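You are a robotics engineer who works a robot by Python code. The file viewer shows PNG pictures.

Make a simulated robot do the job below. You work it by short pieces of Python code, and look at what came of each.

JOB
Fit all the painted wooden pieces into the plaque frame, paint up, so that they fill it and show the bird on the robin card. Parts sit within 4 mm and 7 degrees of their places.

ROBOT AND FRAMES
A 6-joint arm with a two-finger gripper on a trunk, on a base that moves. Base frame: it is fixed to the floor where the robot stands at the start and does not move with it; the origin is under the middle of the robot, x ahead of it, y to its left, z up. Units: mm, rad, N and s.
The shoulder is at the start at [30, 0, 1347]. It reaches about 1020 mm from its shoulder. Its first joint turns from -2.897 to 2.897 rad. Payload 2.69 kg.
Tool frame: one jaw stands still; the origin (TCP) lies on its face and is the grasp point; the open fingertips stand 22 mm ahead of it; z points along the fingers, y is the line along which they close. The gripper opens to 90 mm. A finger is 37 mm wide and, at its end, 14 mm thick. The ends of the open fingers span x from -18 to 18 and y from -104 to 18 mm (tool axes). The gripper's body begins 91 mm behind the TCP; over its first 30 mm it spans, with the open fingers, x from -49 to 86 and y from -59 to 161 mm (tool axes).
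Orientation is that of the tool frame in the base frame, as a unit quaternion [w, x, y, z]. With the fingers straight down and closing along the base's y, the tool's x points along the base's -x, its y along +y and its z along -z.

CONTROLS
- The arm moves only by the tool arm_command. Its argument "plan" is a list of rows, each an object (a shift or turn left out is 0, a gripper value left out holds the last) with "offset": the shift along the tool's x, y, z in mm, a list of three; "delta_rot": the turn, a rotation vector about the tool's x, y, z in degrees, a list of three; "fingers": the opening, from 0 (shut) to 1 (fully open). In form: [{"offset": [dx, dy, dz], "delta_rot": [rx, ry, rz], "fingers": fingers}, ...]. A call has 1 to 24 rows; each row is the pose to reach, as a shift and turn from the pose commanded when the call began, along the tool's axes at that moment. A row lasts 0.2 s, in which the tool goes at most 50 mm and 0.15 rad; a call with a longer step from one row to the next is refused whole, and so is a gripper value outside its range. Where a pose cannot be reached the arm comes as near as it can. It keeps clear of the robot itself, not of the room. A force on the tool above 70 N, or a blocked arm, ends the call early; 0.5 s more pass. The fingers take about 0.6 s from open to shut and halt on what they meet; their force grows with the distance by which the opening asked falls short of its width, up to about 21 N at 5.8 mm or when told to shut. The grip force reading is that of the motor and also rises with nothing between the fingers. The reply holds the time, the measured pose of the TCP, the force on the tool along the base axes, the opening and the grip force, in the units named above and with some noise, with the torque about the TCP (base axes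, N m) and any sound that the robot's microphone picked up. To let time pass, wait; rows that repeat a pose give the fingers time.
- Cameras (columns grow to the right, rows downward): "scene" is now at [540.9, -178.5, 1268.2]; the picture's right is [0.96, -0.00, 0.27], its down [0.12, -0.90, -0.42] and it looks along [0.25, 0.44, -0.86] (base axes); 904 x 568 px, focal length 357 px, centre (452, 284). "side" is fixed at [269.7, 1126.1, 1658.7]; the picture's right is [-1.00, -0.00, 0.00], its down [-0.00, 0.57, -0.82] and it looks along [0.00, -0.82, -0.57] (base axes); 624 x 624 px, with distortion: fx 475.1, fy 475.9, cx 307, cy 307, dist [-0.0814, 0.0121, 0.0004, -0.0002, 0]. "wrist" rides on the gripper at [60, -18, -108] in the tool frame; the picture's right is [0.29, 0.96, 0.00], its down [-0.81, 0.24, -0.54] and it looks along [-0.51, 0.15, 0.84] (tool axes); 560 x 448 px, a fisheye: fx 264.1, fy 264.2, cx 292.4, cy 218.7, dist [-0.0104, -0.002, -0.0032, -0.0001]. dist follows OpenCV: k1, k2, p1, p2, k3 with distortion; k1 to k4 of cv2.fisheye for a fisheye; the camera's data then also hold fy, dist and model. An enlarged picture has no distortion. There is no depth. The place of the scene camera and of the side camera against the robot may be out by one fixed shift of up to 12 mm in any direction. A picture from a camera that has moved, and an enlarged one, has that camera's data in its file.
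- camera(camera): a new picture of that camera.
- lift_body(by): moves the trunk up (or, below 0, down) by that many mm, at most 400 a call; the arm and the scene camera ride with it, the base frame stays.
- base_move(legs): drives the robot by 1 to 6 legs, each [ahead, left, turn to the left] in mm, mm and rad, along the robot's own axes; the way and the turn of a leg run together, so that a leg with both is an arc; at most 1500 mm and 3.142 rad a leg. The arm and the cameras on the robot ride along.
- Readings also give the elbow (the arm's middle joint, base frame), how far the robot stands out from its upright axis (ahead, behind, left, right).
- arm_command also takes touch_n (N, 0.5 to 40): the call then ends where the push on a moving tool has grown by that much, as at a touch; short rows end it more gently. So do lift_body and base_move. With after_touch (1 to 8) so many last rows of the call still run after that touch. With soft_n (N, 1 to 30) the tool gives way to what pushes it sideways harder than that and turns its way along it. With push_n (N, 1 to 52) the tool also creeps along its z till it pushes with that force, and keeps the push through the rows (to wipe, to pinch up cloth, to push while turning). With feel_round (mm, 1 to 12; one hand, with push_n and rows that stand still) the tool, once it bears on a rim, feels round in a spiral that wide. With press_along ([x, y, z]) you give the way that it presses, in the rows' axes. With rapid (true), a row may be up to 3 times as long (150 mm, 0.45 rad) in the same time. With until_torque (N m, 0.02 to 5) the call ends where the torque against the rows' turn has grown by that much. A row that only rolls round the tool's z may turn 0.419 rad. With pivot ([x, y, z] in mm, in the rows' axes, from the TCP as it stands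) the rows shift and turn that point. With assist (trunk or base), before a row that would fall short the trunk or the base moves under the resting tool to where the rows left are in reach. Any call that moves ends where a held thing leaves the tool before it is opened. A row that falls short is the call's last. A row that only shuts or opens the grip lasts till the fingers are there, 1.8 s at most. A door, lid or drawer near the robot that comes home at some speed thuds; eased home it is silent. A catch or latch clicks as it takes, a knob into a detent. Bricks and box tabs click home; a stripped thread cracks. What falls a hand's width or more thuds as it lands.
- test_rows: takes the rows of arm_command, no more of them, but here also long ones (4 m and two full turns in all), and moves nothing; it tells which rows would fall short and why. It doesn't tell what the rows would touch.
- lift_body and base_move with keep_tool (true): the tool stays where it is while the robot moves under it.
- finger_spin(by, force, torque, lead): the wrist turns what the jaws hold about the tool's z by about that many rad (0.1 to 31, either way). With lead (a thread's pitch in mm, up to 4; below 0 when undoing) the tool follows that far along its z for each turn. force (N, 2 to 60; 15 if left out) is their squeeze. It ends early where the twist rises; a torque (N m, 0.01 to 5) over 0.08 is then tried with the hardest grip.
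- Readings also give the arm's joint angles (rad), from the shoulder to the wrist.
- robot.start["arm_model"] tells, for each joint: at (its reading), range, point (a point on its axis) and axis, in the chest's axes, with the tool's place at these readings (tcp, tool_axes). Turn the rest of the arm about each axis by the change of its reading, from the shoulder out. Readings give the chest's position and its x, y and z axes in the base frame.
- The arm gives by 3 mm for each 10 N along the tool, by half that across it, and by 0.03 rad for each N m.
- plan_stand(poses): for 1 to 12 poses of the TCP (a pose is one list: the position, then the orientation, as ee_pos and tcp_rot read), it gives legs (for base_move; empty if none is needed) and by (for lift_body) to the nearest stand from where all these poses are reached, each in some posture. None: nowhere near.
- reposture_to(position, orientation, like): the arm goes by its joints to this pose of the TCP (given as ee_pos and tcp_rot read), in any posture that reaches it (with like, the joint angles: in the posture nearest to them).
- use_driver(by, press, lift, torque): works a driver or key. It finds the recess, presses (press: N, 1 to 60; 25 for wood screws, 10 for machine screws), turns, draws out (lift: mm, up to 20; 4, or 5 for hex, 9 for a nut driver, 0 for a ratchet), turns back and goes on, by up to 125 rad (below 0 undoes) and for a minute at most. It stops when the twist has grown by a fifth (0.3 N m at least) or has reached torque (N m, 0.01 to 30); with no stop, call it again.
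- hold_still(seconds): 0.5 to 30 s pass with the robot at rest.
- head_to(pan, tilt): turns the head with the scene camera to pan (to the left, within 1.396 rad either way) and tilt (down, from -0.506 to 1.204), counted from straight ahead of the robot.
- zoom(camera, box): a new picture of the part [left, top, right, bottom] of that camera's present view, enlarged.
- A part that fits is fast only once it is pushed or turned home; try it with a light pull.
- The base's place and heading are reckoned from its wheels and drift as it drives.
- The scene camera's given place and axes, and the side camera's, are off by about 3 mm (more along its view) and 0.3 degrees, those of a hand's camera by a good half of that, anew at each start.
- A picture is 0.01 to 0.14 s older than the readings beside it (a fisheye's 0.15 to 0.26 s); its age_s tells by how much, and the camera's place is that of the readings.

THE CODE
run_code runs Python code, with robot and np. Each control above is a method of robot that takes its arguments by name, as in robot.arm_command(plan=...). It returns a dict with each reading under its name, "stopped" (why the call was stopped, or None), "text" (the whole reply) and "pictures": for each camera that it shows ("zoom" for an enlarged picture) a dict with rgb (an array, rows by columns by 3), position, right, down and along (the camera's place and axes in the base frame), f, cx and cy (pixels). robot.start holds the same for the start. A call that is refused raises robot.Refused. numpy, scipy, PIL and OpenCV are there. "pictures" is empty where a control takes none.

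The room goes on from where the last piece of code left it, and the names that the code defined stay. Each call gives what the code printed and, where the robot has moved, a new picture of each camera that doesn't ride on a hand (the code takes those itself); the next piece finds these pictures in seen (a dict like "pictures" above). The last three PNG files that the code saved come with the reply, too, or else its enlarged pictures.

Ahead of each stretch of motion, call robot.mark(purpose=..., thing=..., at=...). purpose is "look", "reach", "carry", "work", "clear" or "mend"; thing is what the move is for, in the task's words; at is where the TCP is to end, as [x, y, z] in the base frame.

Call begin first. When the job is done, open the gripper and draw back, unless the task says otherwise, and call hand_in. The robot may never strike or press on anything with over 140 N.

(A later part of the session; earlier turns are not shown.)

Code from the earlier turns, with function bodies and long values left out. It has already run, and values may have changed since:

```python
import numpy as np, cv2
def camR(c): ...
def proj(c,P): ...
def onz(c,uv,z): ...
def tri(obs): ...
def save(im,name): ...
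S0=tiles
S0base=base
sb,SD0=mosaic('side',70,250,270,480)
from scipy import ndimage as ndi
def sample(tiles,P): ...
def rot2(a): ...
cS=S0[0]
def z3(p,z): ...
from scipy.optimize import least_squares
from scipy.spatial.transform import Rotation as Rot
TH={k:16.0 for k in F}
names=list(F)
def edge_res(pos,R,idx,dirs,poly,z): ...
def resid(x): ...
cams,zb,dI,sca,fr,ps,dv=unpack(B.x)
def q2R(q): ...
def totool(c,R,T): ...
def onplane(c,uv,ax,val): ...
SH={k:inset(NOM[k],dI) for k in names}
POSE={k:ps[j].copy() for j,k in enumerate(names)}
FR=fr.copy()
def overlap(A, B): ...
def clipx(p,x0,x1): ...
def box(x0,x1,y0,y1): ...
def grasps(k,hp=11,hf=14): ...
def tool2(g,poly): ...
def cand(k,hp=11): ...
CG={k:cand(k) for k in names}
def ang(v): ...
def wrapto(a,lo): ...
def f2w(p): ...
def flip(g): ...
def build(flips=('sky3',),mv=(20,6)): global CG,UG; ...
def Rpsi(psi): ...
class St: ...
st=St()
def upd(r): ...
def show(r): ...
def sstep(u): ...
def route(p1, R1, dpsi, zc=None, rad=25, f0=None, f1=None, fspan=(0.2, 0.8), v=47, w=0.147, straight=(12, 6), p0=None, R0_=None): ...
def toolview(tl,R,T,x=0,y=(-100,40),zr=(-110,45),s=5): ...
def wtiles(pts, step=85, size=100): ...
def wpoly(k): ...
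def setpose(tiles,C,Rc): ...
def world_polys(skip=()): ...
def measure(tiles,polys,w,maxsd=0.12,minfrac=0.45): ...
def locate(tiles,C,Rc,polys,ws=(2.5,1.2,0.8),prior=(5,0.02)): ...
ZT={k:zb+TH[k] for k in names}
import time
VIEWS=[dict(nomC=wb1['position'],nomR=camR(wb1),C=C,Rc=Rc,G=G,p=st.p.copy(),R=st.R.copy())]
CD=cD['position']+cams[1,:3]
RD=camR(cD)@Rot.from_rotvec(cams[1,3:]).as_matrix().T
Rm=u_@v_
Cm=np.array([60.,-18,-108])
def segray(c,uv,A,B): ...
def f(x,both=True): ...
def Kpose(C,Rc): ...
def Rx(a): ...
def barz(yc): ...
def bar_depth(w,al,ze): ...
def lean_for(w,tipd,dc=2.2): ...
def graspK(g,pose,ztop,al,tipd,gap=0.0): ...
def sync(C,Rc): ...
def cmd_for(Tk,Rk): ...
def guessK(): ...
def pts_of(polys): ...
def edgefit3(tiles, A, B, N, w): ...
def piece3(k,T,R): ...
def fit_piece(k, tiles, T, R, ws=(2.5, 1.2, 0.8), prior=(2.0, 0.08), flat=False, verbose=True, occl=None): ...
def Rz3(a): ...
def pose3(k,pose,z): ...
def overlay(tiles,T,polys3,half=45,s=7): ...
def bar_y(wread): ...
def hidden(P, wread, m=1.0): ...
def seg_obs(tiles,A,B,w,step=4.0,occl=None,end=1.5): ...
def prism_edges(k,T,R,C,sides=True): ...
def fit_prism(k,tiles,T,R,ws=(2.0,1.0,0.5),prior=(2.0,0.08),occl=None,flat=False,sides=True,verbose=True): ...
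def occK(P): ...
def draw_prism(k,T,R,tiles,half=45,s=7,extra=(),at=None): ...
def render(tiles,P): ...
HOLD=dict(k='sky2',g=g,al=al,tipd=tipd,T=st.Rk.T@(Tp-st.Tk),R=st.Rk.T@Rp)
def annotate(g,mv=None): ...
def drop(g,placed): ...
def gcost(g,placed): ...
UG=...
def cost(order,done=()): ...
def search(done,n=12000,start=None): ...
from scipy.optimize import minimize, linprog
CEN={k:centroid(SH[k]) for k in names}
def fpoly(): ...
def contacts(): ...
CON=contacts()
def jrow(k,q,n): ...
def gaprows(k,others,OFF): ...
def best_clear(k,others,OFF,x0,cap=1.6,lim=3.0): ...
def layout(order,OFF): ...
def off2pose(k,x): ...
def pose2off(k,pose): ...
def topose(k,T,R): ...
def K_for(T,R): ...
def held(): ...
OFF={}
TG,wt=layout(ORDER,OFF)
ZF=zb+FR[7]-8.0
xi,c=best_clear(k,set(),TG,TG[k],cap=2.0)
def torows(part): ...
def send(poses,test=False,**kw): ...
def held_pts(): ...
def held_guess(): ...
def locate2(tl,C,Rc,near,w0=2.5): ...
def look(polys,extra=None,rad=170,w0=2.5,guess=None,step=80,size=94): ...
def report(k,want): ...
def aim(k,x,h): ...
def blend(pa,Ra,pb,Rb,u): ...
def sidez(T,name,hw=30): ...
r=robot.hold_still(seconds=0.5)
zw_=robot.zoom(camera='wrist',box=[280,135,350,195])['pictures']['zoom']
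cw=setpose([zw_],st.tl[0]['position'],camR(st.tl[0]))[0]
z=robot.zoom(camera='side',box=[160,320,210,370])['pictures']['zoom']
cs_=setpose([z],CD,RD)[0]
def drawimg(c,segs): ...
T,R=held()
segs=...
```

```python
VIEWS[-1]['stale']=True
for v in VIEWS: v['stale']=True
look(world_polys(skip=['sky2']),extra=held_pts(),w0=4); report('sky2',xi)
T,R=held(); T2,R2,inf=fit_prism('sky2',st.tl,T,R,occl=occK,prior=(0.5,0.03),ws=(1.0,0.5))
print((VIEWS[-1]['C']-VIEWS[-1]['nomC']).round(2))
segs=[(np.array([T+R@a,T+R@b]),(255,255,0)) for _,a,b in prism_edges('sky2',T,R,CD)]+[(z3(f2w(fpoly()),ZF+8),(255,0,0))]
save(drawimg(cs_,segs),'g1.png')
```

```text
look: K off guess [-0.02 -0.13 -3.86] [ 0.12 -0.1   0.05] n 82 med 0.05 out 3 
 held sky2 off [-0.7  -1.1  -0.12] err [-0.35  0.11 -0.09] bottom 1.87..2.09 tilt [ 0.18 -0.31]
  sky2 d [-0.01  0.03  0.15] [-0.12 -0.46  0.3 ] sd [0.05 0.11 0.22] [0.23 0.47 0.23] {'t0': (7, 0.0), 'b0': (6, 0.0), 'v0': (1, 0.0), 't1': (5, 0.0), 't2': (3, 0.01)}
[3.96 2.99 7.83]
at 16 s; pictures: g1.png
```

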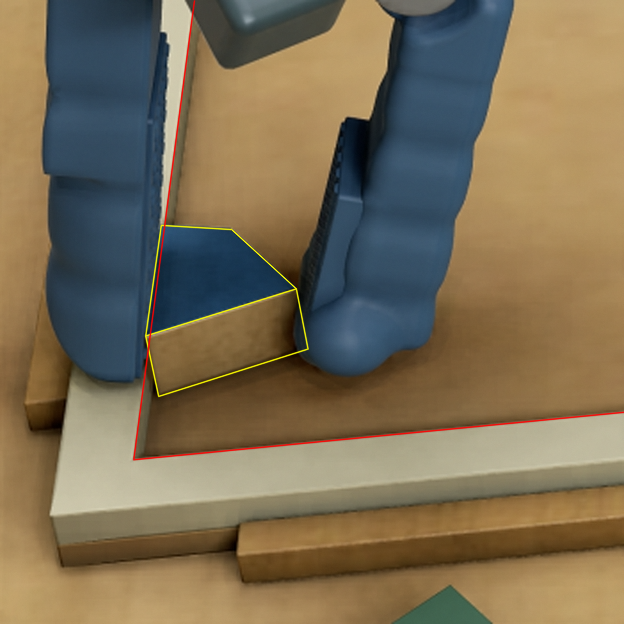

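```python
cw=setpose([zw_],st.tl[0]['position'],camR(st.tl[0]))[0]
z=sidez(np.array([621.44,194.32,898.24]),'g2.png',hw=12); cs2=setpose([z],CD,RD)[0]
for nm,a,b in (('tip',(228,253),(322,382)),('pad',(200,277),(333,376)),('piece top',(188,355),(337,327)),('piece bottom',(137,254),(352,396))):
    P_,e=tri([(cw,a),(cs2,b)]); print(nm,P_.round(1),np.round(e,2),'above rim %.1f'%(P_[2]-ZF-8),'K',((P_-st.Tk)@st.Rk).round(1))
zbar=robot.zoom(camera='wrist',box=[185,120,275,230])['pictures']['zoom']; save(zbar['rgb'],'g1.png')
zbar2=sidez(st.Tk+st.Rk@np.array([10,-40,5]),'g2.png',hw=12)
```

```text
tip [617.  208.5 894.3] [0.06 0.06] above rim 1.9 K [18.8  3.2 18.8]
pad [616.  206.2 893.7] [0.29 0.29] above rim 1.4 K [16.7  1.8 19.1]
piece top [614.2 204.  902.7] [0.08 0.08] above rim 10.4 K [14.8  1.4  9.9]
piece bottom [614.  204.2 887.5] [0.02 0.02] above rim -4.9 K [15.  -1.7 24.7]
at 16 s; pictures: g1.png, g2.png
```

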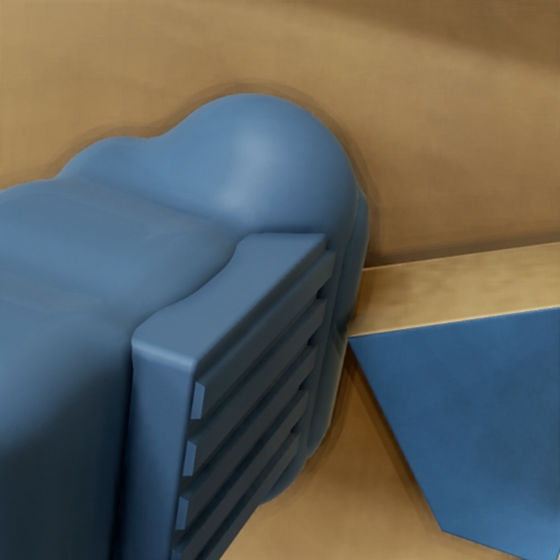

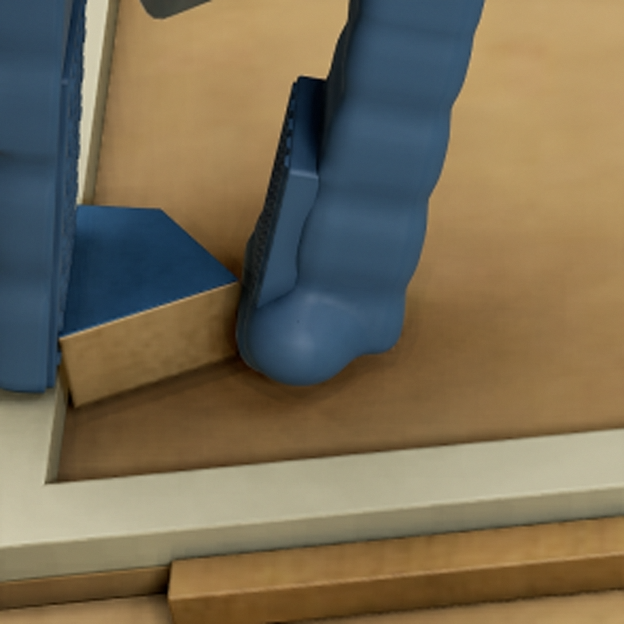

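```python
ca=totool(setpose([zbar],st.tl[0]['position'],camR(st.tl[0]))[0],st.Rk,st.Tk); cs=totool(setpose([zbar2],CD,RD)[0],st.Rk,st.Tk)
sw=[(170,131),(205,103),(245,93),(290,101),(325,127),(350,165)]; ss_=[(248,345),(258,368),(280,382),(305,385),(332,378),(350,364)]; sw2=[(368,215),(355,300),(335,410)]; sw3=[(322,440),(300,470),(270,497)]
def f(x):
    A=np.array(x[:3]); return np.concatenate([segray(ca,sw,A,A)-x[3],segray(cs,ss_,A,A)-x[3]])
s=least_squares(f,[12,-37,6,9]); print(s.x.round(2),s.fun.round(2)); A=s.x[:3]
for xb in(-8,-10,-12): B_=np.array([xb,A[1],A[2]]); print(xb,segray(ca,sw2+sw3,A,B_).round(1))
print((piece3('sky2',*held())-st.Tk)@st.Rk)
```

```text
[ 14.97 -38.63   5.52   9.47] [-0.18 -0.15 -0.02  0.16  0.09  0.2  -0.21  0.09 -0.13 -0.27  0.03  0.38]
-8 [10.8 11.2 11.5 11.  10.7 11.2]
-10 [10.8 11.2 11.5 10.8  9.9  9.9]
-12 [10.8 11.2 11.5 10.8  9.4  8.7]
[[ 14.55080984   1.52857169  10.15464402]
 [  3.58284326 -27.37631159   4.48019168]
 [-18.69913575 -12.97450895   7.56253936]
 [-22.39711101   1.43878392  10.47634888]]
at 16 s; pictures: none, as the robot has not moved
```

```python
KO=np.array([-1.4,0,1.5]); ZTIP=20.5; RB=10.8; LB=np.hypot(38.6-45.5,5.5+88.6)
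def bar_y(wread): return -(wread+9.6)
sync(st.tl[0]['position'],camR(st.tl[0])); st.dp[2]-=1.35
xt=TG['sky2']+[0,0.1,0]
p1,R1=aim('sky2',xt,2.4); print(p1-st.cp)
r=send([(p1,R1,None)]*3); show(r)
look(world_polys(skip=['sky2']),extra=held_pts()); report('sky2',xt)
T,R=held(); save(draw_prism('sky2',T,R,st.tl,40,9,extra=[(z3(f2w(fpoly()),ZF+8),(255,0,0))]),'g1.png')
```

```text
[1.46861505 0.05846553 1.72828431]
t 16.7 p [611.5, 187.8, 903.1] psi 8.81 tilt [11.1   0.85] w 28.9 ff 17.6 F [-2.2, 0.2, 2.5] stop None
look: K off guess [ 0.43  0.12 -0.08] [-0.12  0.27 -0.13] n 78 med 0.04 out 2 
 held sky2 off [-0.38  0.74 -0.1 ] err [-0.03  0.3  -0.07] bottom 2.28..2.45 tilt [0.27 0.12]
at 17 s; pictures: scene, side, g1.png
```

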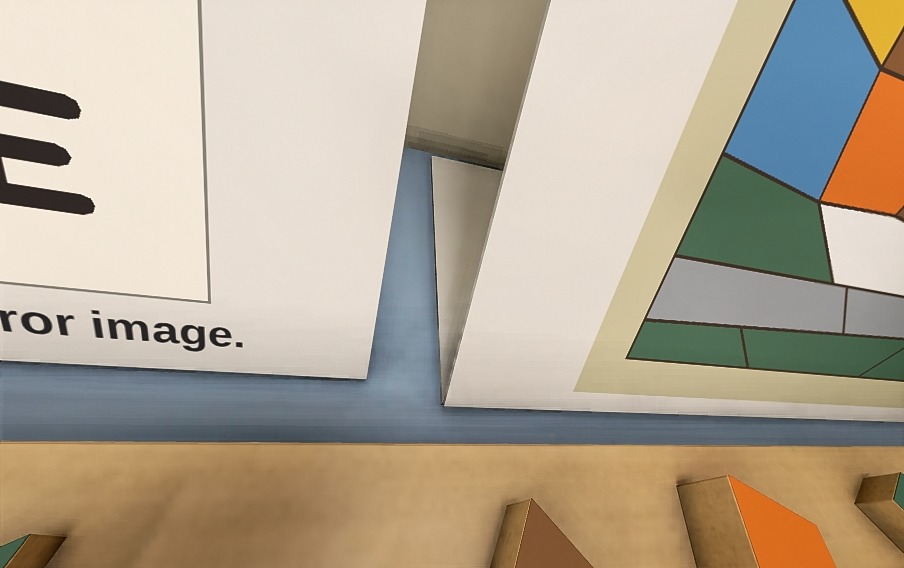

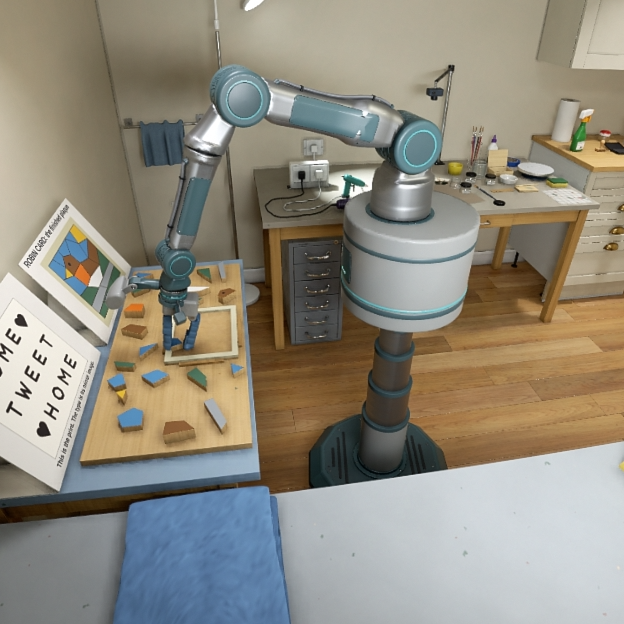

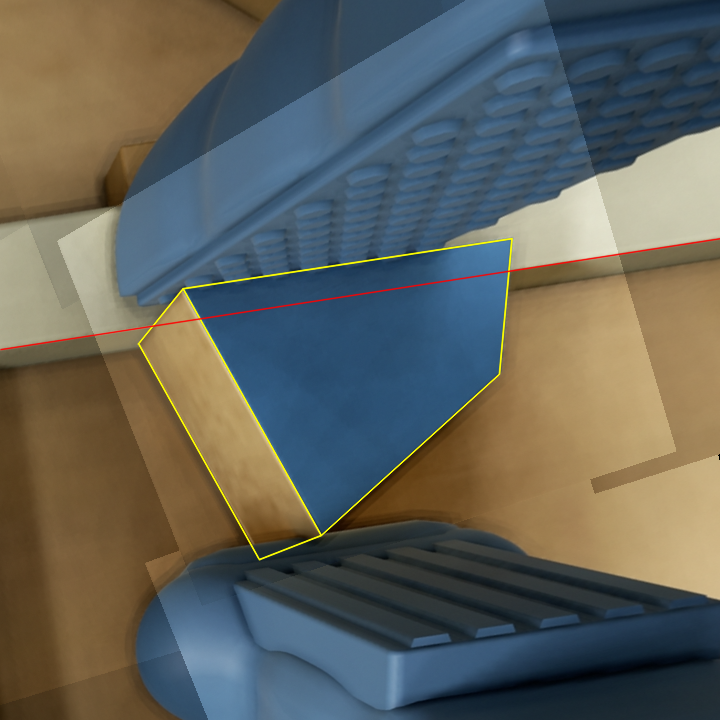

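```python
from scipy.optimize import brentq
from functools import lru_cache
NB={k:{(c if a==k else a) for a,c,*_ in CON if k in(a,c)}-{'frame'} for k in names}
Z0={k:np.zeros(3) for k in names}
@lru_cache(None)
def encl(k,nb): 
    A,b,_=gaprows(k,set(nb),Z0)
    if len(b)==0: return 2.0
    return linprog([0,0,0,-1],A_ub=np.c_[-A,np.ones(len(b))],b_ub=b,bounds=[(-4,4),(-4,4),(-.6,.6),(None,2)]).x[3]
@lru_cache(None)
def tipmin(w):
    t=5.5
    while lean_for(w,t,2.0)>20: t+=0.25
    return t
def drop(g,placed):
    k=g['k']; h=max([TH[j] for j in g['hitF']&placed]+[8*g['frF']])+tipmin(round(g['w'])); h2=max([TH[j] for j in g['hitM']&placed]+[8*g['frM']])+12.5
    return max(0,max(h,h2)+0.5-TH[k])
def gcost(g,placed):
    d=drop(g,placed)
    return 0.7*d+1.0*(d>0)+0.25*max(0,d-7)**2+(1.0 if g['flip'] and g['kind']=='vert' else 0)+50*len(g['pick']-placed)+abs(g['psi1']-g['psi0'])/150
REL={k:set().union(*[g['hitF']|g['hitM']|g['pick'] for g in UG[k]])|NB[k] for k in names}
@lru_cache(None)
def kcost(k,pl):
    d,g=min(((gcost(g,pl),g) for g in UG[k]),key=lambda x:x[0]); e=encl(k,frozenset(pl&NB[k]))
    return d+WE*max(0,1.5-e),g,e
def cost(order,done=()):
    placed=set(done); c=0; out=[]
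    for k in order:
        d,g,e=kcost(k,frozenset(placed&REL[k])); out.append((k,g,e)); c+=d; placed.add(k)
    return c,out
def showorder(o,done):
    pl=set(done); c,out=cost(o,done); s=[]
    for k,g,e in out: s.append(f"{k} e{g['e']}{'F' if g['flip'] else ''} d{drop(g,pl):.0f} c{e:.1f} {g['psi0']:.0f}>{g['psi1']:.0f}"); pl.add(k)
    print(round(c,1),' | '.join(s))
for WE in (8,20):
    kcost.cache_clear()
    for _ in range(2):
        c,o=search(['sky2'],n=30000); showorder(o,['sky2'])
```

```text
173.2 gb3 e1 d0 c2.0 -51>189 | gb1 e3 d5 c2.0 86>11 | gb2 e1 d1 c2.0 88>189 | brL e1 d6 c2.0 33>191 | grL e1 d8 c2.0 51>189 | brR e3F d7 c2.0 14>189 | grR e2F d8 c2.0 222>215 | tail e1 d2 c2.0 257>215 | skyTail e1 d10 c2.0 149>209 | skyTL e4 d5 c1.4 118>9 | sky3 e3F d5 c2.0 82>189 | skyBig e4 d0 c1.7 100>-40 | beak e2 d2 c2.0 46>30 | skyTri e0 d6 c2.0 16>140 | skyL e0 d0 c0.6 54>99 | head e1F d0 c0.9 -41>9 | breast e3 d4 c2.0 88>9 | belly e3F d2 c0.6 89>182 | wing e1 d1 c0.6 106>182 | sun e2F d4 c0.6 104>99
173.2 gb3 e1 d0 c2.0 -51>189 | gb1 e3 d5 c2.0 86>11 | gb2 e1 d1 c2.0 88>189 | brL e1 d6 c2.0 33>191 | skyTail e1 d0 c2.0 149>209 | brR e3F d7 c2.0 14>189 | sky3 e3F d5 c2.0 82>189 | skyBig e4 d0 c1.7 100>-40 | skyTL e4 d5 c1.4 118>9 | beak e2 d2 c2.0 46>30 | grR e2F d8 c2.0 222>215 | grL e1 d8 c2.0 51>189 | skyL e0 d0 c0.6 54>99 | skyTri e0 d6 c2.0 16>140 | head e1F d0 c0.9 -41>9 | sun e0 d4 c0.6 83>78 | tail e3 d9 c0.8 71>29 | breast e3 d4 c2.0 88>9 | belly e3F d2 c0.6 89>182 | wing e1 d1 c0.6 106>182
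216.8 gb1 e3 d5 c2.0 86>11 | sky3 e3F d5 c2.0 82>189 | skyBig e4 d0 c2.0 100>-40 | gb3 e1 d0 c2.0 -51>189 | skyTL e4 d5 c1.4 118>9 | gb2 e1 d1 c2.0 88>189 | brL e1 d6 c2.0 33>191 | skyTri e0 d6 c2.0 16>140 | sun e1 d3 c1.3 180>175 | skyTail e1F d8 c2.0 -31>29 | brR e3F d7 c2.0 14>189 | grR e2F d8 c2.0 222>215 | grL e1 d8 c2.0 51>189 | beak e2 d2 c2.0 46>30 | belly e1 d2 c2.0 96>189 | skyL e0 d0 c0.6 54>99 | tail e3 d9 c0.8 71>29 | wing e3F d1 c1.0 96>172 | breast e3 d9 c1.6 88>9 | head e1 d8 c0.6 139>189
216.0 gb1 e3 d5 c2.0 86>11 | skyTL e4 d5 c1.4 118>9 | gb3 e1 d0 c2.0 -51>189 | gb2 e1 d1 c2.0 88>189 | brL e1 d6 c2.0 33>191 | brR e3F d7 c2.0 14>189 | sky3 e3F d5 c2.0 82>189 | grR e2F d8 c2.0 222>215 | beak e2 d2 c2.0 46>30 | tail e1 d2 c2.0 257>215 | skyTail e1 d10 c2.0 149>209 | grL e1 d8 c2.0 51>189 | skyL e0 d0 c0.6 54>99 | skyBig e4 d0 c1.7 100>-40 | skyTri e0 d6 c2.0 16>140 | belly e1 d2 c2.0 96>189 | sun e2F d4 c0.6 104>99 | wing e3F d1 c1.0 96>172 | breast e3 d9 c1.6 88>9 | head e1 d8 c0.6 139>189
at 17 s; pictures: none, as the robot has not moved
```

```python
for k in ('gb1','skyTL','sky3','grL','brR','grR','sun','tail','skyTail'):
    print(k,sorted({(g['e'],g['flip'],round(g['psi0']),round(g['psi1']),tuple(sorted(g['hitF'])),int(g['frF']),tuple(sorted(g['hitM'])),int(g['frM']),tuple(g['pick'])) for g in CG[k]},key=lambda x:(len(x[4])+len(x[6]),x[0]))[:7])
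print(tri([(S0base,(427,29)),(sb,(268,487))]),tri([(S0base,(289,3)),(sb,(279,500))]))
print(tri([(S0base,(495,41)),(sb,(58,492))]),tri([(S0base,(548,209)),(sb,(100,353))]),tri([(S0base,(780,73)),(sb,(9,272))]),tri([(S0base,(792,93)),(sb,(17,264))]))
```

```text
gb1 [(1, True, 84, 9, ('brL',), 1, (), 1, ('skyTail',)), (1, True, 84, 9, ('brL',), 0, (), 1, ('skyTail',)), (3, False, 86, 11, ('brL',), 0, (), 1, ('skyTail',)), (3, False, 86, 11, ('brL',), 1, (), 1, ('skyTail',)), (1, False, 264, 189, (), 1, ('brL', 'grL'), 1, ('skyTL',)), (1, True, 84, 9, ('brL', 'gb2'), 0, (), 1, ()), (1, True, 84, 9, ('brL', 'gb2'), 0, (), 1, ('skyTail',))]
skyTL [(2, False, -41, 210, ('beak', 'skyL'), 1, (), 1, ('gb1', 'beak')), (2, False, -41, 210, ('beak', 'skyL'), 1, (), 1, ('beak',)), (4, False, 118, 9, (), 1, ('beak', 'skyL'), 1, ('gb1',)), (2, False, -41, 210, ('beak', 'head', 'skyL'), 0, (), 1, ('beak',)), (2, False, -41, 210, ('beak', 'head', 'skyL'), 1, (), 1, ('beak',)), (3, True, 228, 119, ('skyL',), 1, ('head', 'sky2'), 1, ('gb1',)), (4, False, 118, 9, ('sky2',), 1, ('beak', 'skyL'), 1, ('gb1',))]
sky3 [(3, True, 82, 189, ('head', 'skyBig'), 0, (), 1, ())]
grL [(1, False, 51, 189, ('brL',), 1, ('skyL',), 1, ()), (1, True, 231, 9, ('skyL',), 0, ('brL', 'gb1'), 1, ()), (1, False, 51, 189, ('brL',), 0, ('breast', 'skyL'), 1, ()), (1, True, 231, 9, ('skyL',), 1, ('brL', 'gb1'), 1, ()), (1, False, 51, 189, ('brL',), 0, ('breast', 'skyL'), 0, ()), (1, False, 51, 189, ('brL',), 1, ('breast', 'skyL'), 1, ()), (3, True, 43, 181, ('brL',), 1, ('breast', 'skyL'), 0, ())]
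brR [(1, True, 196, 11, ('belly', 'grR'), 0, ('gb2', 'gb3'), 1, ('grR',)), (3, False, 194, 9, ('belly', 'grR'), 0, ('gb2', 'gb3'), 1, ('grR',)), (1, False, 16, 191, ('gb2', 'gb3'), 0, ('belly', 'grR', 'tail', 'wing'), 0, ()), (3, True, 14, 189, ('gb2', 'gb3'), 0, ('belly', 'grR', 'tail', 'wing'), 0, ())]
grR [(2, True, 222, 215, ('brR', 'gb3'), 1, ('tail',), 0, ('brR',)), (2, True, 222, 215, ('brR', 'gb3'), 1, ('tail',), 1, ('sun',)), (2, True, 222, 215, ('brR', 'gb3'), 1, ('tail',), 1, ()), (2, False, 42, 35, ('tail',), 0, ('brR', 'gb3'), 1, ('brR',)), (2, True, 222, 215, ('brR', 'gb3'), 1, ('tail',), 1, ('brR',)), (2, False, 42, 35, ('tail',), 1, ('brR', 'gb3'), 1, ('brR',))]
sun [(1, False, 180, 175, ('skyTail', 'tail'), 1, (), 1, ()), (1, True, 0, -5, (), 1, ('skyTail', 'tail'), 1, ('grR',)), (2, True, 104, 99, ('skyBig', 'skyTail', 'skyTri'), 0, (), 1, ()), (0, False, 83, 78, ('skyBig', 'skyTail', 'skyTri'), 1, ('tail',), 1, ()), (0, False, 83, 78, ('skyBig', 'skyTail', 'skyTri'), 0, ('tail',), 1, ())]
tail [(1, True, 77, 35, ('skyTail', 'sun'), 0, ('grR',), 1, ()), (3, False, 71, 29, ('skyTail', 'sun'), 0, ('grR',), 1, ()), (1, False, 257, 215, ('grR',), 1, ('skyBig', 'skyTail', 'sun'), 0, ()), (1, True, 77, 35, ('skyBig', 'skyTail'), 0, ('brR', 'grR'), 1, ()), (1, False, 257, 215, ('grR',), 0, ('skyBig', 'skyTail', 'sun'), 0, ()), (1, True, 77, 35, ('skyBig', 'skyTail', 'sun'), 0, ('grR',), 1, ()), (3, True, 251, 209, ('grR',), 1, ('skyBig', 'skyTail', 'sun'), 1, ())]
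skyTail [(1, True, -31, 29, ('skyBig', 'skyTri', 'sun'), 0, ('tail',), 0, ()), (1, False, 149, 209, ('tail',), 0, ('skyBig', 'skyTri', 'sun'), 1, ()), (1, False, 149, 209, ('tail',), 0, ('skyBig', 'skyTri', 'sun'), 0, ()), (1, True, -31, 29, ('skyBig', 'skyTri', 'sun'), 0, ('tail', 'wing'), 0, ())]
(array([476.01159938, 562.91086941, 856.40764372]), [np.float64(128.9280924396638), np.float64(128.92809243966403)]) (array([336.65465733, 588.76687382, 828.2640772 ]), [np.float64(11.196799747539428), np.float64(11.196799747539465)])
(array([749.43441995, 602.25617854, 864.34754296]), [np.float64(0.7756762587801166), np.float64(0.7756762587801335)]) (array([816.93042136, 184.4524584 , 861.80184835]), [np.float64(0.8612708839312179), np.float64(0.8612708839309372)]) (array([ 961.06266521,  207.1989672 , 1122.64572506]), [np.float64(0.981636245556074), np.float64(0.981636245556541)]) (array([ 959.11836633,  172.27383668, 1123.44920267]), [np.float64(0.45450117516450966), np.float64(0.4545011751645643)])
at 17 s; pictures: none, as the robot has not moved
```

```python
libC=r'''
def halfplanes(p):
    t=np.roll(p,-1,0)-p; n=np.stack([t[:,1],-t[:,0]],1); n/=np.linalg.norm(n,axis=1,keepdims=True); return n,(n*p).sum(1)
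def blocked(P,C,prisms,skip=None,m=0.8):
    h=np.zeros(len(P),bool); D=C-P
    for k,(n,d,z0,z1) in prisms.items():
        if k==skip: continue
        lo=np.maximum((np.maximum(z0,P[:,2]+0.7)-P[:,2])/D[:,2],0); hi=(z1-P[:,2])/D[:,2]
        if (hi<=lo).all(): continue
        a=P[:,:2]@n.T-d-m; b=D[:,:2]@n.T
        with np.errstate(divide='ignore',invalid='ignore'): u=-a/b
        lo=np.maximum(lo,np.where(b<0,u,-1).max(1)); hi=np.minimum(hi,np.where(b>0,u,9).min(1)); h|=hi>lo
    return h
def make_occl(C,Rc,heldk=None,fingers=True):
    pr={k:(*halfplanes(wpoly(k)),ZT[k]-TH[k],ZT[k]) for k in names if k!=heldk}
    if fingers: Tk,Rk=Kpose(C,Rc)
    if heldk:
        T,R=Tk+Rk@HOLD['T'],Rk@HOLD['R']; pr[heldk]=(*halfplanes(piece3(heldk,T,R)[:,:2]),T[2]-TH[heldk]-1,T[2]+1)
    def oc(P,skip=None):
        h=blocked(P,C,pr,skip)
        if fingers:
            Q=(P-Tk)@Rk; h|=hidden(Q,st.w); u=(-91-Cm[2])/(Q[:,2]-Cm[2]); B=Cm+(Q-Cm)*u[:,None]; h|=(B[:,0]<27)&(B[:,1]>-66)&(B[:,1]<40)
        return h
    return oc
def top_obs(tiles,poly,z,w,oc,name,step=5.0):
    C=tiles[0]['position']; Rc=camR(tiles[0]); N=len(poly); mids=[];ts=[];hs=[];idx=[]
    for i in range(N):
        a,b=poly[i],poly[(i+1)%N]; L=np.linalg.norm(b-a); t=(b-a)/L
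        ca=[np.clip(t@u/np.linalg.norm(u),-1,1) for u in(poly[i-1]-a,b-poly[(i+2)%N])]
        e0,e1=[1.0+w*0.6+((2*w+0.4)*c/np.sqrt(1-c*c) if c>0 and name!='fin' else 0)*0.7 for c in ca]
        if L-e0-e1<2.5: continue
        n=max(1,int((L-e0-e1)/(step*(1.6 if L>120 else 1)))); h=(L-e0-e1)/n
        for j in range(n): mids.append(a+t*(e0+h*(j+.5))); ts.append(t); hs.append(h); idx.append(i)
    if not mids: return None
    M=z3(np.array(mids),z); Tt=z3(np.array(ts),0); hs=np.array(hs)[:,None]; idx=np.array(idx); Nn=np.stack([Tt[:,1],-Tt[:,0],0*Tt[:,0]],1)
    ok=~(oc(M-Tt*hs/2,name)|oc(M+Tt*hs/2,name)|oc(M-Nn*w,name))
    M,Tt,hs,idx,Nn=M[ok],Tt[ok],hs[ok],idx[ok],Nn[ok]
    if not len(M): return None
    dd=0.04 if w<1.6 else 0.08; ds=np.arange(-w-0.4,w+0.41,dd)
    P=M[:,None,None]+(Tt*hs)[:,None,None]*np.linspace(-.5,.5,9)[None,:,None,None]+Nn[:,None,None]*ds[None,None,:,None]
    prof=np.zeros((len(M),len(ds),3)); got=np.zeros(len(M),bool); px=np.ones(len(M))
    for tl in sorted(tiles,key=lambda t:-t['f']):
        H_,W_=tl['rgb'].shape[:2]; uv=np.nan_to_num(proj(tl,P[:,[0,0,-1,-1],[0,-1,0,-1]]),nan=-9)
        sel=(uv.min((1,2))>1)&(uv[...,0].max(1)<W_-1)&(uv[...,1].max(1)<H_-1)&~got
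        if not sel.any(): continue
        px[sel]=(ds[-1]-ds[0])/np.linalg.norm(uv[sel,1]-uv[sel,0],axis=1)
        q=(proj(tl,P[sel])-0.5).astype(np.float32).reshape(-1,len(ds),2)
        prof[sel]=cv2.remap(tl['rgb'],q[...,0],q[...,1],cv2.INTER_LINEAR).reshape(-1,9,len(ds),3).mean(1); got|=sel
    gr=np.linalg.norm(ndi.gaussian_filter1d(np.sqrt(prof+2),0.1/dd,axis=1,order=1,mode='nearest'),axis=2)/dd
    I=[];D=[];Wt=[]
    for j in np.where(got)[0]:
        g_=gr[j]; thr=max(1.3,0.33*g_.max()); pk=np.where((g_[1:-1]>=thr)&(g_[1:-1]>=g_[:-2])&(g_[1:-1]>g_[2:]))[0]+1
        if not len(pk) or abs(ds[pk[0]])>w: continue
        i=pk[0]
        near=pk[(ds[pk]-ds[i])<1.6*px[j]]; i=near[np.argmax(g_[near])]
        o=ds[i]+dd*0.5*(g_[i-1]-g_[i+1])/(g_[i-1]-2*g_[i]+g_[i+1]-1e-9); d=M[j]+Nn[j]*o-C
        I.append(idx[j]); D.append(Rc@d/np.linalg.norm(d)); Wt.append(1/np.hypot(0.07,0.4*px[j]))
    return (np.array(I),np.array(D),np.array(Wt)) if I else None
def rob(r,c): return np.sign(r)*c*np.sqrt(np.log1p((r/c)**2))
def locate3(tl,C,Rc,polys,heldk,w0=2.5,wts={}):
    sched=[w0,max(1.5,w0/2),1.0,0.7]; it=0
    while it<len(sched):
        w=sched[it]; it+=1; t2=setpose(tl,C,Rc); oc=make_occl(C,Rc,heldk); G={}
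        for k,(p,z) in polys.items():
            o=top_obs(t2,p,z,w,oc,k)
            if o is not None: G[k]=o
        C0,R0_=C,Rc; x=np.zeros(6)
        for c in ((8*w,3*w) if w>1 else (2.0,)):
            f=lambda x:np.concatenate([wts.get(k,1)*rob(edge_res(C0+x[:3],R0_@Rot.from_rotvec(x[3:]).as_matrix().T,*G[k][:2],*polys[k])*G[k][2],c) for k in G]+[x[:3]/5,x[3:]/0.03])
            s=least_squares(f,x,x_scale=[1,1,1,.005,.005,.005]); x=s.x
        C=C0+x[:3]; Rc=R0_@Rot.from_rotvec(x[3:]).as_matrix().T
        res={k:edge_res(C,Rc,*G[k][:2],*polys[k]) for k in G}; med=np.median(np.abs(np.concatenate(list(res.values()))))
        if it==len(sched) and it<10 and (np.linalg.norm(x[:3])>0.2 or med>0.11): sched+=[2.0,0.7] if med>0.11 else [0.7]
    Jk=np.eye(6); Tk,_=Kpose(C,Rc); d=Tk-C; Jk[:3,3:]=np.array([[0,d[2],-d[1]],[-d[2],0,d[0]],[d[1],-d[0],0]])
    st.sd=np.sqrt(np.diag(Jk@np.linalg.inv(s.jac.T@s.jac)@Jk.T))
    return C,Rc,G,res
def shoot(pts,C,Rc,step=80,size=94):
    base=robot.camera(camera='wrist')['pictures']['wrist']
    uv=proj(setpose([base],C,Rc)[0],pts); uv=uv[(uv[:,0]>40)&(uv[:,0]<530)&(uv[:,1]>2)&(uv[:,1]<370)]; tl=[]
    for i,j in sorted({(int(u//step),int(v//step)) for u,v in uv}):
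        x=min(max(0,i*step-(size-step)/2),560-size); y=min(max(0,j*step-(size-step)/2),448-size)
        z=robot.zoom(camera='wrist',box=[x,y,x+size,y+size])['pictures']['zoom']
        if z['f']>320: tl.append(z)
    return base,tl
def look(skip=(),heldk=None,rad=190,w0=2.5,guess=None,wts={},quiet=False):
    Tk,Rk=guessK() if guess is None else guess; C=Tk+Rk@Cm; Rc=Rm@Rk.T
    polys=world_polys(skip=list(skip)+[heldk])
    while True:
        near={k:v for k,v in polys.items() if np.linalg.norm(pts_of({0:v})[:,:2]-Tk[:2],axis=1).min()<rad}
        if len(near)>=6 or rad>400: break
        rad+=40
    pts=pts_of(near); pts=np.vstack([pts,Tk+np.array([[x,y,z] for x in(-45,-20,5,30,55) for y in(-45,-20,0) for z in(5,25)])@Rk.T])
    base,tl=shoot(pts,C,Rc)
    C2,Rc2,G,res=locate3(tl,C,Rc,near,heldk,w0,wts)
    sync(C2,Rc2); st.tl=setpose(tl,C2,Rc2); st.base=setpose([base],C2,Rc2)[0]; st.res=res; st.G=G; st.oc=make_occl(C2,Rc2,heldk)
    VIEWS.append(dict(nomC=base['position'],nomR=camR(base),C=C2,Rc=Rc2,G=G,p=st.p.copy(),R=st.R.copy(),cp=st.cp.copy(),cR=st.cR.copy(),q=st.q,polys={k:near[k] for k in G}))
    a=np.concatenate(list(res.values())); st.ok=np.median(np.abs(a))<0.12 and len(a)>=30
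    odd={k:(len(v),round(float(np.median(np.abs(v))),2)) for k,v in res.items() if np.median(np.abs(v))>0.2 and len(v)>3}
    print('look: off guess',(st.Tk-Tk).round(2),np.degrees(Rot.from_matrix(st.Rk@Rk.T).as_rotvec()).round(2),'n',len(a),'med %.2f'%np.median(np.abs(a)),'sd',st.sd[:3].round(2),'nom',(C2-base['position']).round(1),odd or '','' if st.ok else 'BAD')
def fit_flat(k,pose,z,tiles=None,oc=None,ws=(1.5,0.8,0.6),prior=(1.5,0.05),quiet=False):
    tiles=st.tl if tiles is None else tiles; oc=st.oc if oc is None else oc; C=tiles[0]['position']; Rc=camR(tiles[0])
    c0=rot2(pose[0])@CEN[k]+pose[1:]; x=np.zeros(3); pr=np.array([prior[0],prior[0],prior[1]])
    pol=lambda x:(SH[k]-CEN[k])@rot2(pose[0]+x[2]).T+c0+x[:2]
    for w in ws:
        o=top_obs(tiles,pol(x),z,w,oc,k,step=4.0)
        if o is None or len(o[0])<3: return pose,None
        s=least_squares(lambda x:np.concatenate([rob(edge_res(C,Rc,o[0],o[1],pol(x),z)*o[2],2+3*(w-0.6)),x/pr]),x,x_scale=pr); x=s.x
    res=edge_res(C,Rc,o[0],o[1],pol(x),z); sdv=np.sqrt(np.diag(np.linalg.inv(s.jac.T@s.jac)))
    info=dict(x=x,sd=sdv,med=np.median(np.abs(res)),n=len(res),edges={int(e):(int((o[0]==e).sum()),round(float(np.median(res[o[0]==e])),2)) for e in sorted(set(o[0]))})
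    if not quiet: print('  flat',k,'d',x[:2].round(2),'%.2fdeg'%np.degrees(x[2]),'sd',sdv[:2].round(2),'%.2f'%np.degrees(sdv[2]),info['edges'])
    th=pose[0]+x[2]; return np.array([th,*(c0+x[:2]-rot2(th)@CEN[k])]),info
def release(extra=6.0):
    k=HOLD['k']; T,R=held(); f=(st.w+extra)/90
    robot.mark(purpose='clear',thing=LABEL[k],at=(st.cp+[0,0,40]).round(0).tolist())
    r=send([(st.cp,st.cR,f)]*3); show(r)
    POSE[k]=topose(k,T-R[:,2]*TH[k],R); ZT[k]=ZF+TH[k]
    look(skip=[k],w0=1.5)
    POSE[k],inf=fit_flat(k,POSE[k],ZT[k]); OFF[k]=pose2off(k,POSE[k]); status(k); return inf
def status(k):
    A,b,lab=gaprows(k,set(OFF)-{k},OFF); gp=A@OFF[k]+b
    print('  placed',k,'off',OFF[k].round(2),'target',TG[k].round(2),'gaps',[(l,round(float(v),2)) for l,v in zip(lab,gp)])
def pic(k,name='g1.png',half=55,s=6):
    T,R=pose3(k,POSE[k],ZT[k]) if HOLD.get('k')!=k or k in OFF else held()
    save(draw_prism(k,T,R,st.tl,half,s,extra=[(z3(f2w(fpoly()),ZF+8),(255,0,0))]+[(z3(wpoly(j),ZT[j]),(0,255,0)) for j in OFF if j!=k]),name)
'''
open('libC.py','w').write(libC); exec(libC)
LABEL=dict(skyTL='blue corner sky piece',sky2='small blue sky piece',sky3='long blue sky piece',skyBig='big blue sky piece',skyTri='blue sky triangle',sun='yellow sun piece',skyTail='blue sky piece over the tail',skyL='blue sky piece before the breast',beak='yellow beak piece',head='brown head piece',breast='orange breast piece',wing='brown wing piece',tail='brown tail piece',belly='white belly piece',grL='left green piece',grR='green piece under the tail',brL='left grey branch piece',brR='right grey branch piece',gb1='bottom left green piece',gb2='bottom middle green piece',gb3='bottom right green piece')
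t0=time.time(); look(heldk='sky2',guess=(st.Tk,st.Rk)); print(time.time()-t0); report('sky2',xt)
release(); pic('sky2')
```

```text
look: off guess [-0.04 -0.01 -0.05] [ 0.03 -0.01  0.  ] n 199 med 0.04 sd [0.02 0.01 0.01] nom [4.2 1.6 9. ]  
38.07094073295593
 held sky2 off [-0.39  0.71 -0.1 ] err [-0.04  0.27 -0.07] bottom 2.24..2.39 tilt [0.27 0.09]
t 17.9 p [611.8, 187.7, 903.1] psi 8.63 tilt [11.09  0.99] w 35.0 ff 0.0 F [-0.5, -0.1, 0.7] stop None
look: off guess [ 0.25 -0.07 -0.01] [-0.05  0.01  0.06] n 199 med 0.04 sd [0.02 0.01 0.01] nom [4.2 1.8 8.8]  
  flat sky2 d [-0.73  0.33] 0.15deg sd [0.04 0.03] 0.16 {0: (7, 0.02), 1: (5, -0.02), 2: (3, 0.08)}
  placed sky2 off [-0.83  0.03 -0.02] target [-0.35  0.34 -0.03] gaps [('frame', 0.73), ('frame', 0.74)]
at 18 s; pictures: scene, side, g1.png
```

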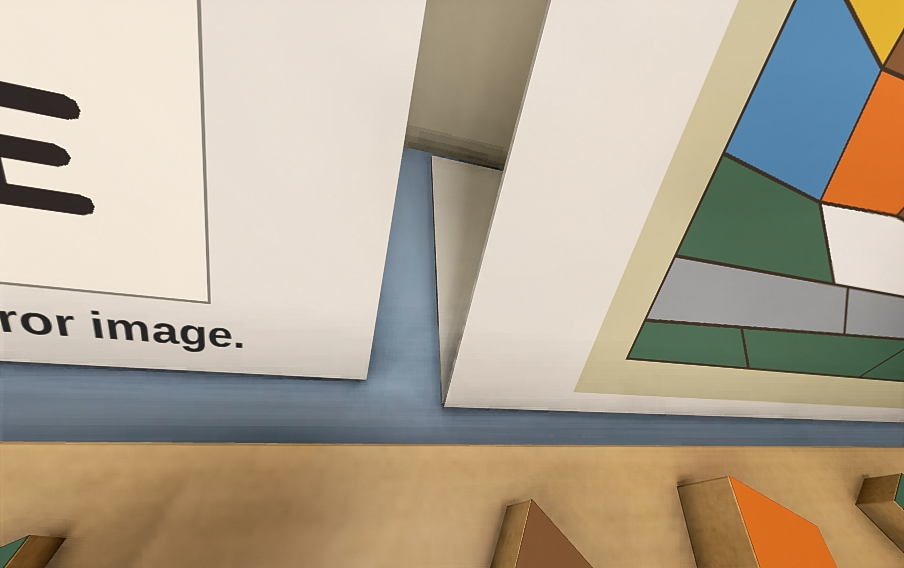

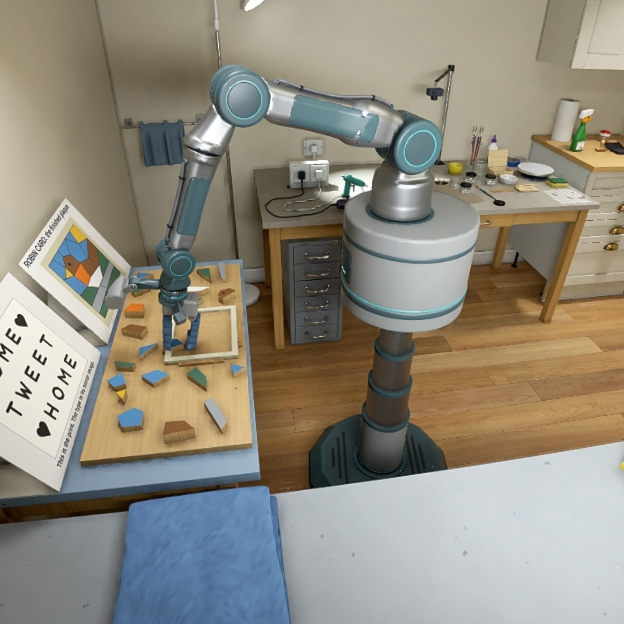

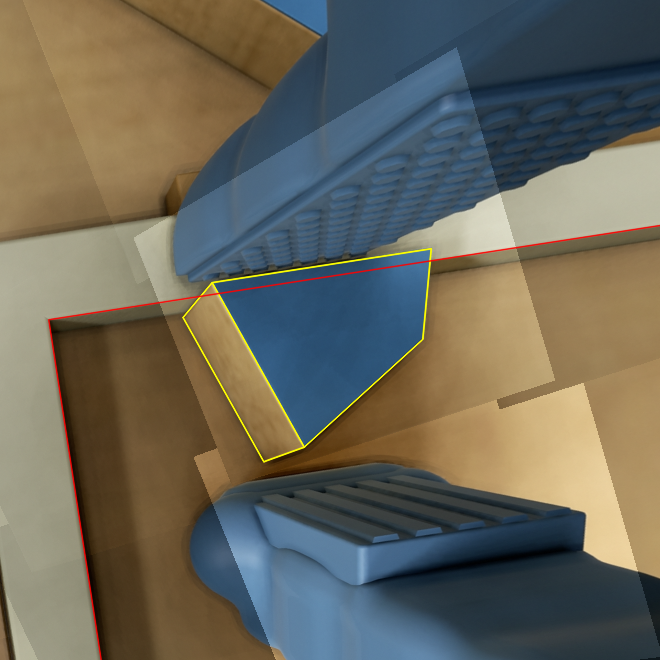

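```python
CS=cS['position']+cams[0,:3]; RS=camR(cS)@Rot.from_rotvec(cams[0,3:]).as_matrix().T
fin_=world_polys()['fin'][0]
def wallbottom(tiles,edges):
    for i in edges:
        a,b=fin_[i],fin_[(i+1)%4]; t=(b-a)/np.linalg.norm(b-a); n=np.array([t[1],-t[0]]); v=tiles[0]['position']-np.array([*(a+b)/2,ZF]); 
        if n@v[:2]/v[2]<0.15: continue
        dz=np.arange(11,-4,-0.05); P=np.zeros((60,len(dz),3)); P[...,:2]=(a+(b-a)*np.linspace(.3,.7,60)[:,None])[:,None]; P[...,2]=ZF+dz
        im=sample(tiles,P).mean(0); g_=np.linalg.norm(ndi.gaussian_filter1d(np.sqrt(im),3,axis=0,order=1),axis=1)
        pk=[j for j in range(1,len(dz)-1) if g_[j]>g_[j-1] and g_[j]>=g_[j+1] and g_[j]>0.25*g_.max()]
        print(i,round(n@v[:2]/v[2],2),[(round(dz[j],2),round(g_[j]*20,1)) for j in pk])
wallbottom(setpose(S0,CS,RS),range(4)); wallbottom(setpose(SD0,CD,RD),range(4)); print('wrist'); wallbottom(st.tl,range(4))
def sidetiles(P,hw=30):
    uv=proj(setpose([sb],CD,RD)[0],P); return setpose([robot.zoom(camera='side',box=[uv[0]-hw,uv[1]-hw,uv[0]+hw,uv[1]+hw])['pictures']['zoom']],CD,RD)
sT=sidetiles(pose3('sky2',POSE['sky2'],ZT['sky2'])[0]); noc=lambda P,k=None:np.zeros(len(P),bool)
for dz in(-1,-0.5,0,0.5):
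    a,i1=fit_flat('sky2',POSE['sky2'],ZT['sky2']+dz,quiet=True); b,i2=fit_flat('sky2',POSE['sky2'],ZT['sky2']+dz,sT,noc,quiet=True); print(dz,pose2off('sky2',a).round(2),pose2off('sky2',b).round(2),round(i1['med'],3),round(i2['med'],3))
```

```text
0 0.35 [(np.float64(7.95), np.float64(5.9)), (np.float64(1.1), np.float64(4.5)), (np.float64(0.3), np.float64(6.5))]
3 1.02 [(np.float64(8.05), np.float64(7.0)), (np.float64(7.5), np.float64(8.7)), (np.float64(0.8), np.float64(11.2)), (np.float64(0.2), np.float64(22.4))]
0 0.26 [(np.float64(7.9), np.float64(2.8)), (np.float64(-0.05), np.float64(0.8))]
1 1.45 [(np.float64(8.0), np.float64(4.7)), (np.float64(1.1), np.float64(3.8)), (np.float64(0.2), np.float64(4.4))]
wrist
0 0.32 [(np.float64(7.95), np.float64(4.9)), (np.float64(1.05), np.float64(1.5)), (np.float64(0.2), np.float64(2.6))]
1 1.61 [(np.float64(8.05), np.float64(4.5)), (np.float64(7.5), np.float64(3.0)), (np.float64(0.65), np.float64(5.5)), (np.float64(0.1), np.float64(8.0))]
2 0.85 [(np.float64(10.45), np.float64(1.3)), (np.float64(9.85), np.float64(1.3)), (np.float64(9.35), np.float64(1.1)), (np.float64(8.75), np.float64(1.2)), (np.float64(8.15), np.float64(1.3)), (np.float64(7.6), np.float64(1.2)), (np.float64(7.05), np.float64(1.2)), (np.float64(6.5), np.float64(1.0)), (np.float64(5.85), np.float64(1.0)), (np.float64(5.35), np.float64(0.9)), (np.float64(4.8), np.float64(0.9)), (np.float64(4.2), np.float64(0.9)), (np.float64(3.65), np.float64(0.8)), (np.float64(3.05), np.float64(0.8)), (np.float64(2.5), np.float64(0.8)), (np.float64(1.85), np.float64(1.2)), (np.float64(1.3), np.float64(0.7)), (np.float64(-0.0), np.float64(2.2)), (np.float64(-1.0), np.float64(1.0)), (np.float64(-1.55), np.float64(1.0)), (np.float64(-2.15), np.float64(1.0)), (np.float64(-2.65), np.float64(1.5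)), (np.float64(-3.15), np.float64(1.1)), (np.float64(-3.7), np.float64(1.1))]
-1 [-0.41  0.45  0.04] [0.49 0.44 0.05] 0.068 0.111
-0.5 [-0.58  0.25  0.04] [-0.16  0.31  0.04] 0.087 0.106
0 [-0.83  0.12  0.03] [-0.8   0.18  0.04] 0.052 0.095
0.5 [-1.1  -0.01  0.02] [-1.45  0.05  0.04] 0.012 0.072
at 18 s; pictures: 425_zoom.png
```

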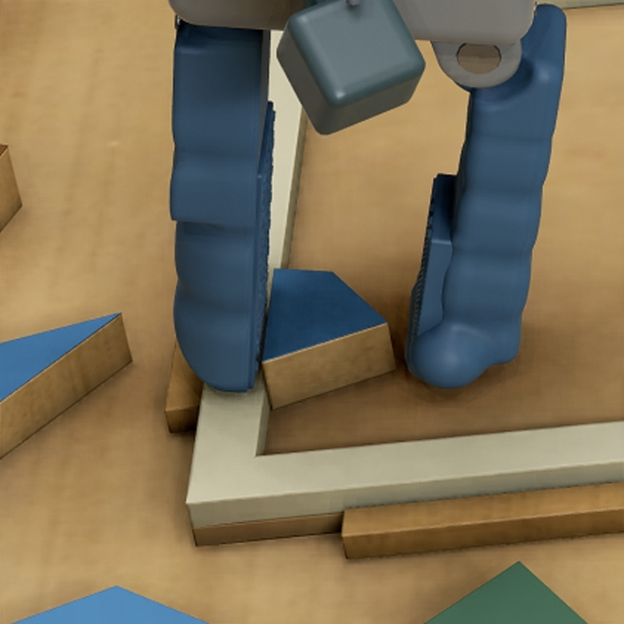

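```python
for v in VIEWS[-6:]:
    Tk_,Rk_=Kpose(v['C'],v['Rc']); T,R=Tk_+Rk_@HOLD['T'],Rk_@HOLD['R']; print(round(T[2]-16-ZF,2),pose2off('sky2',topose('sky2',T,R)).round(2))
    if abs(T[2]-16-ZF-1.98)<0.15: Tq,Rq=T,R
b,i2=fit_flat('sky2',topose('sky2',Tq,Rq),Tq[2],[cs_],noc); print(pose2off('sky2',b).round(2))
```

```text
5.87 [-0.72 -1.07 -0.15]
5.89 [-0.72 -1.05 -0.15]
2.01 [-0.6  -1.06 -0.12]
2.36 [-0.41  0.82 -0.1 ]
2.31 [-0.41  0.78 -0.1 ]
2.31 [-0.29  1.03 -0.07]
  flat sky2 d [-0.12 -0.23] 0.26deg sd [0.04 0.05] 0.19 {0: (7, -0.11), 1: (5, -0.19), 2: (3, -0.06), 3: (8, -0.06)}
[-0.4  -1.22  0.01]
at 18 s; pictures: none, as the robot has not moved
```

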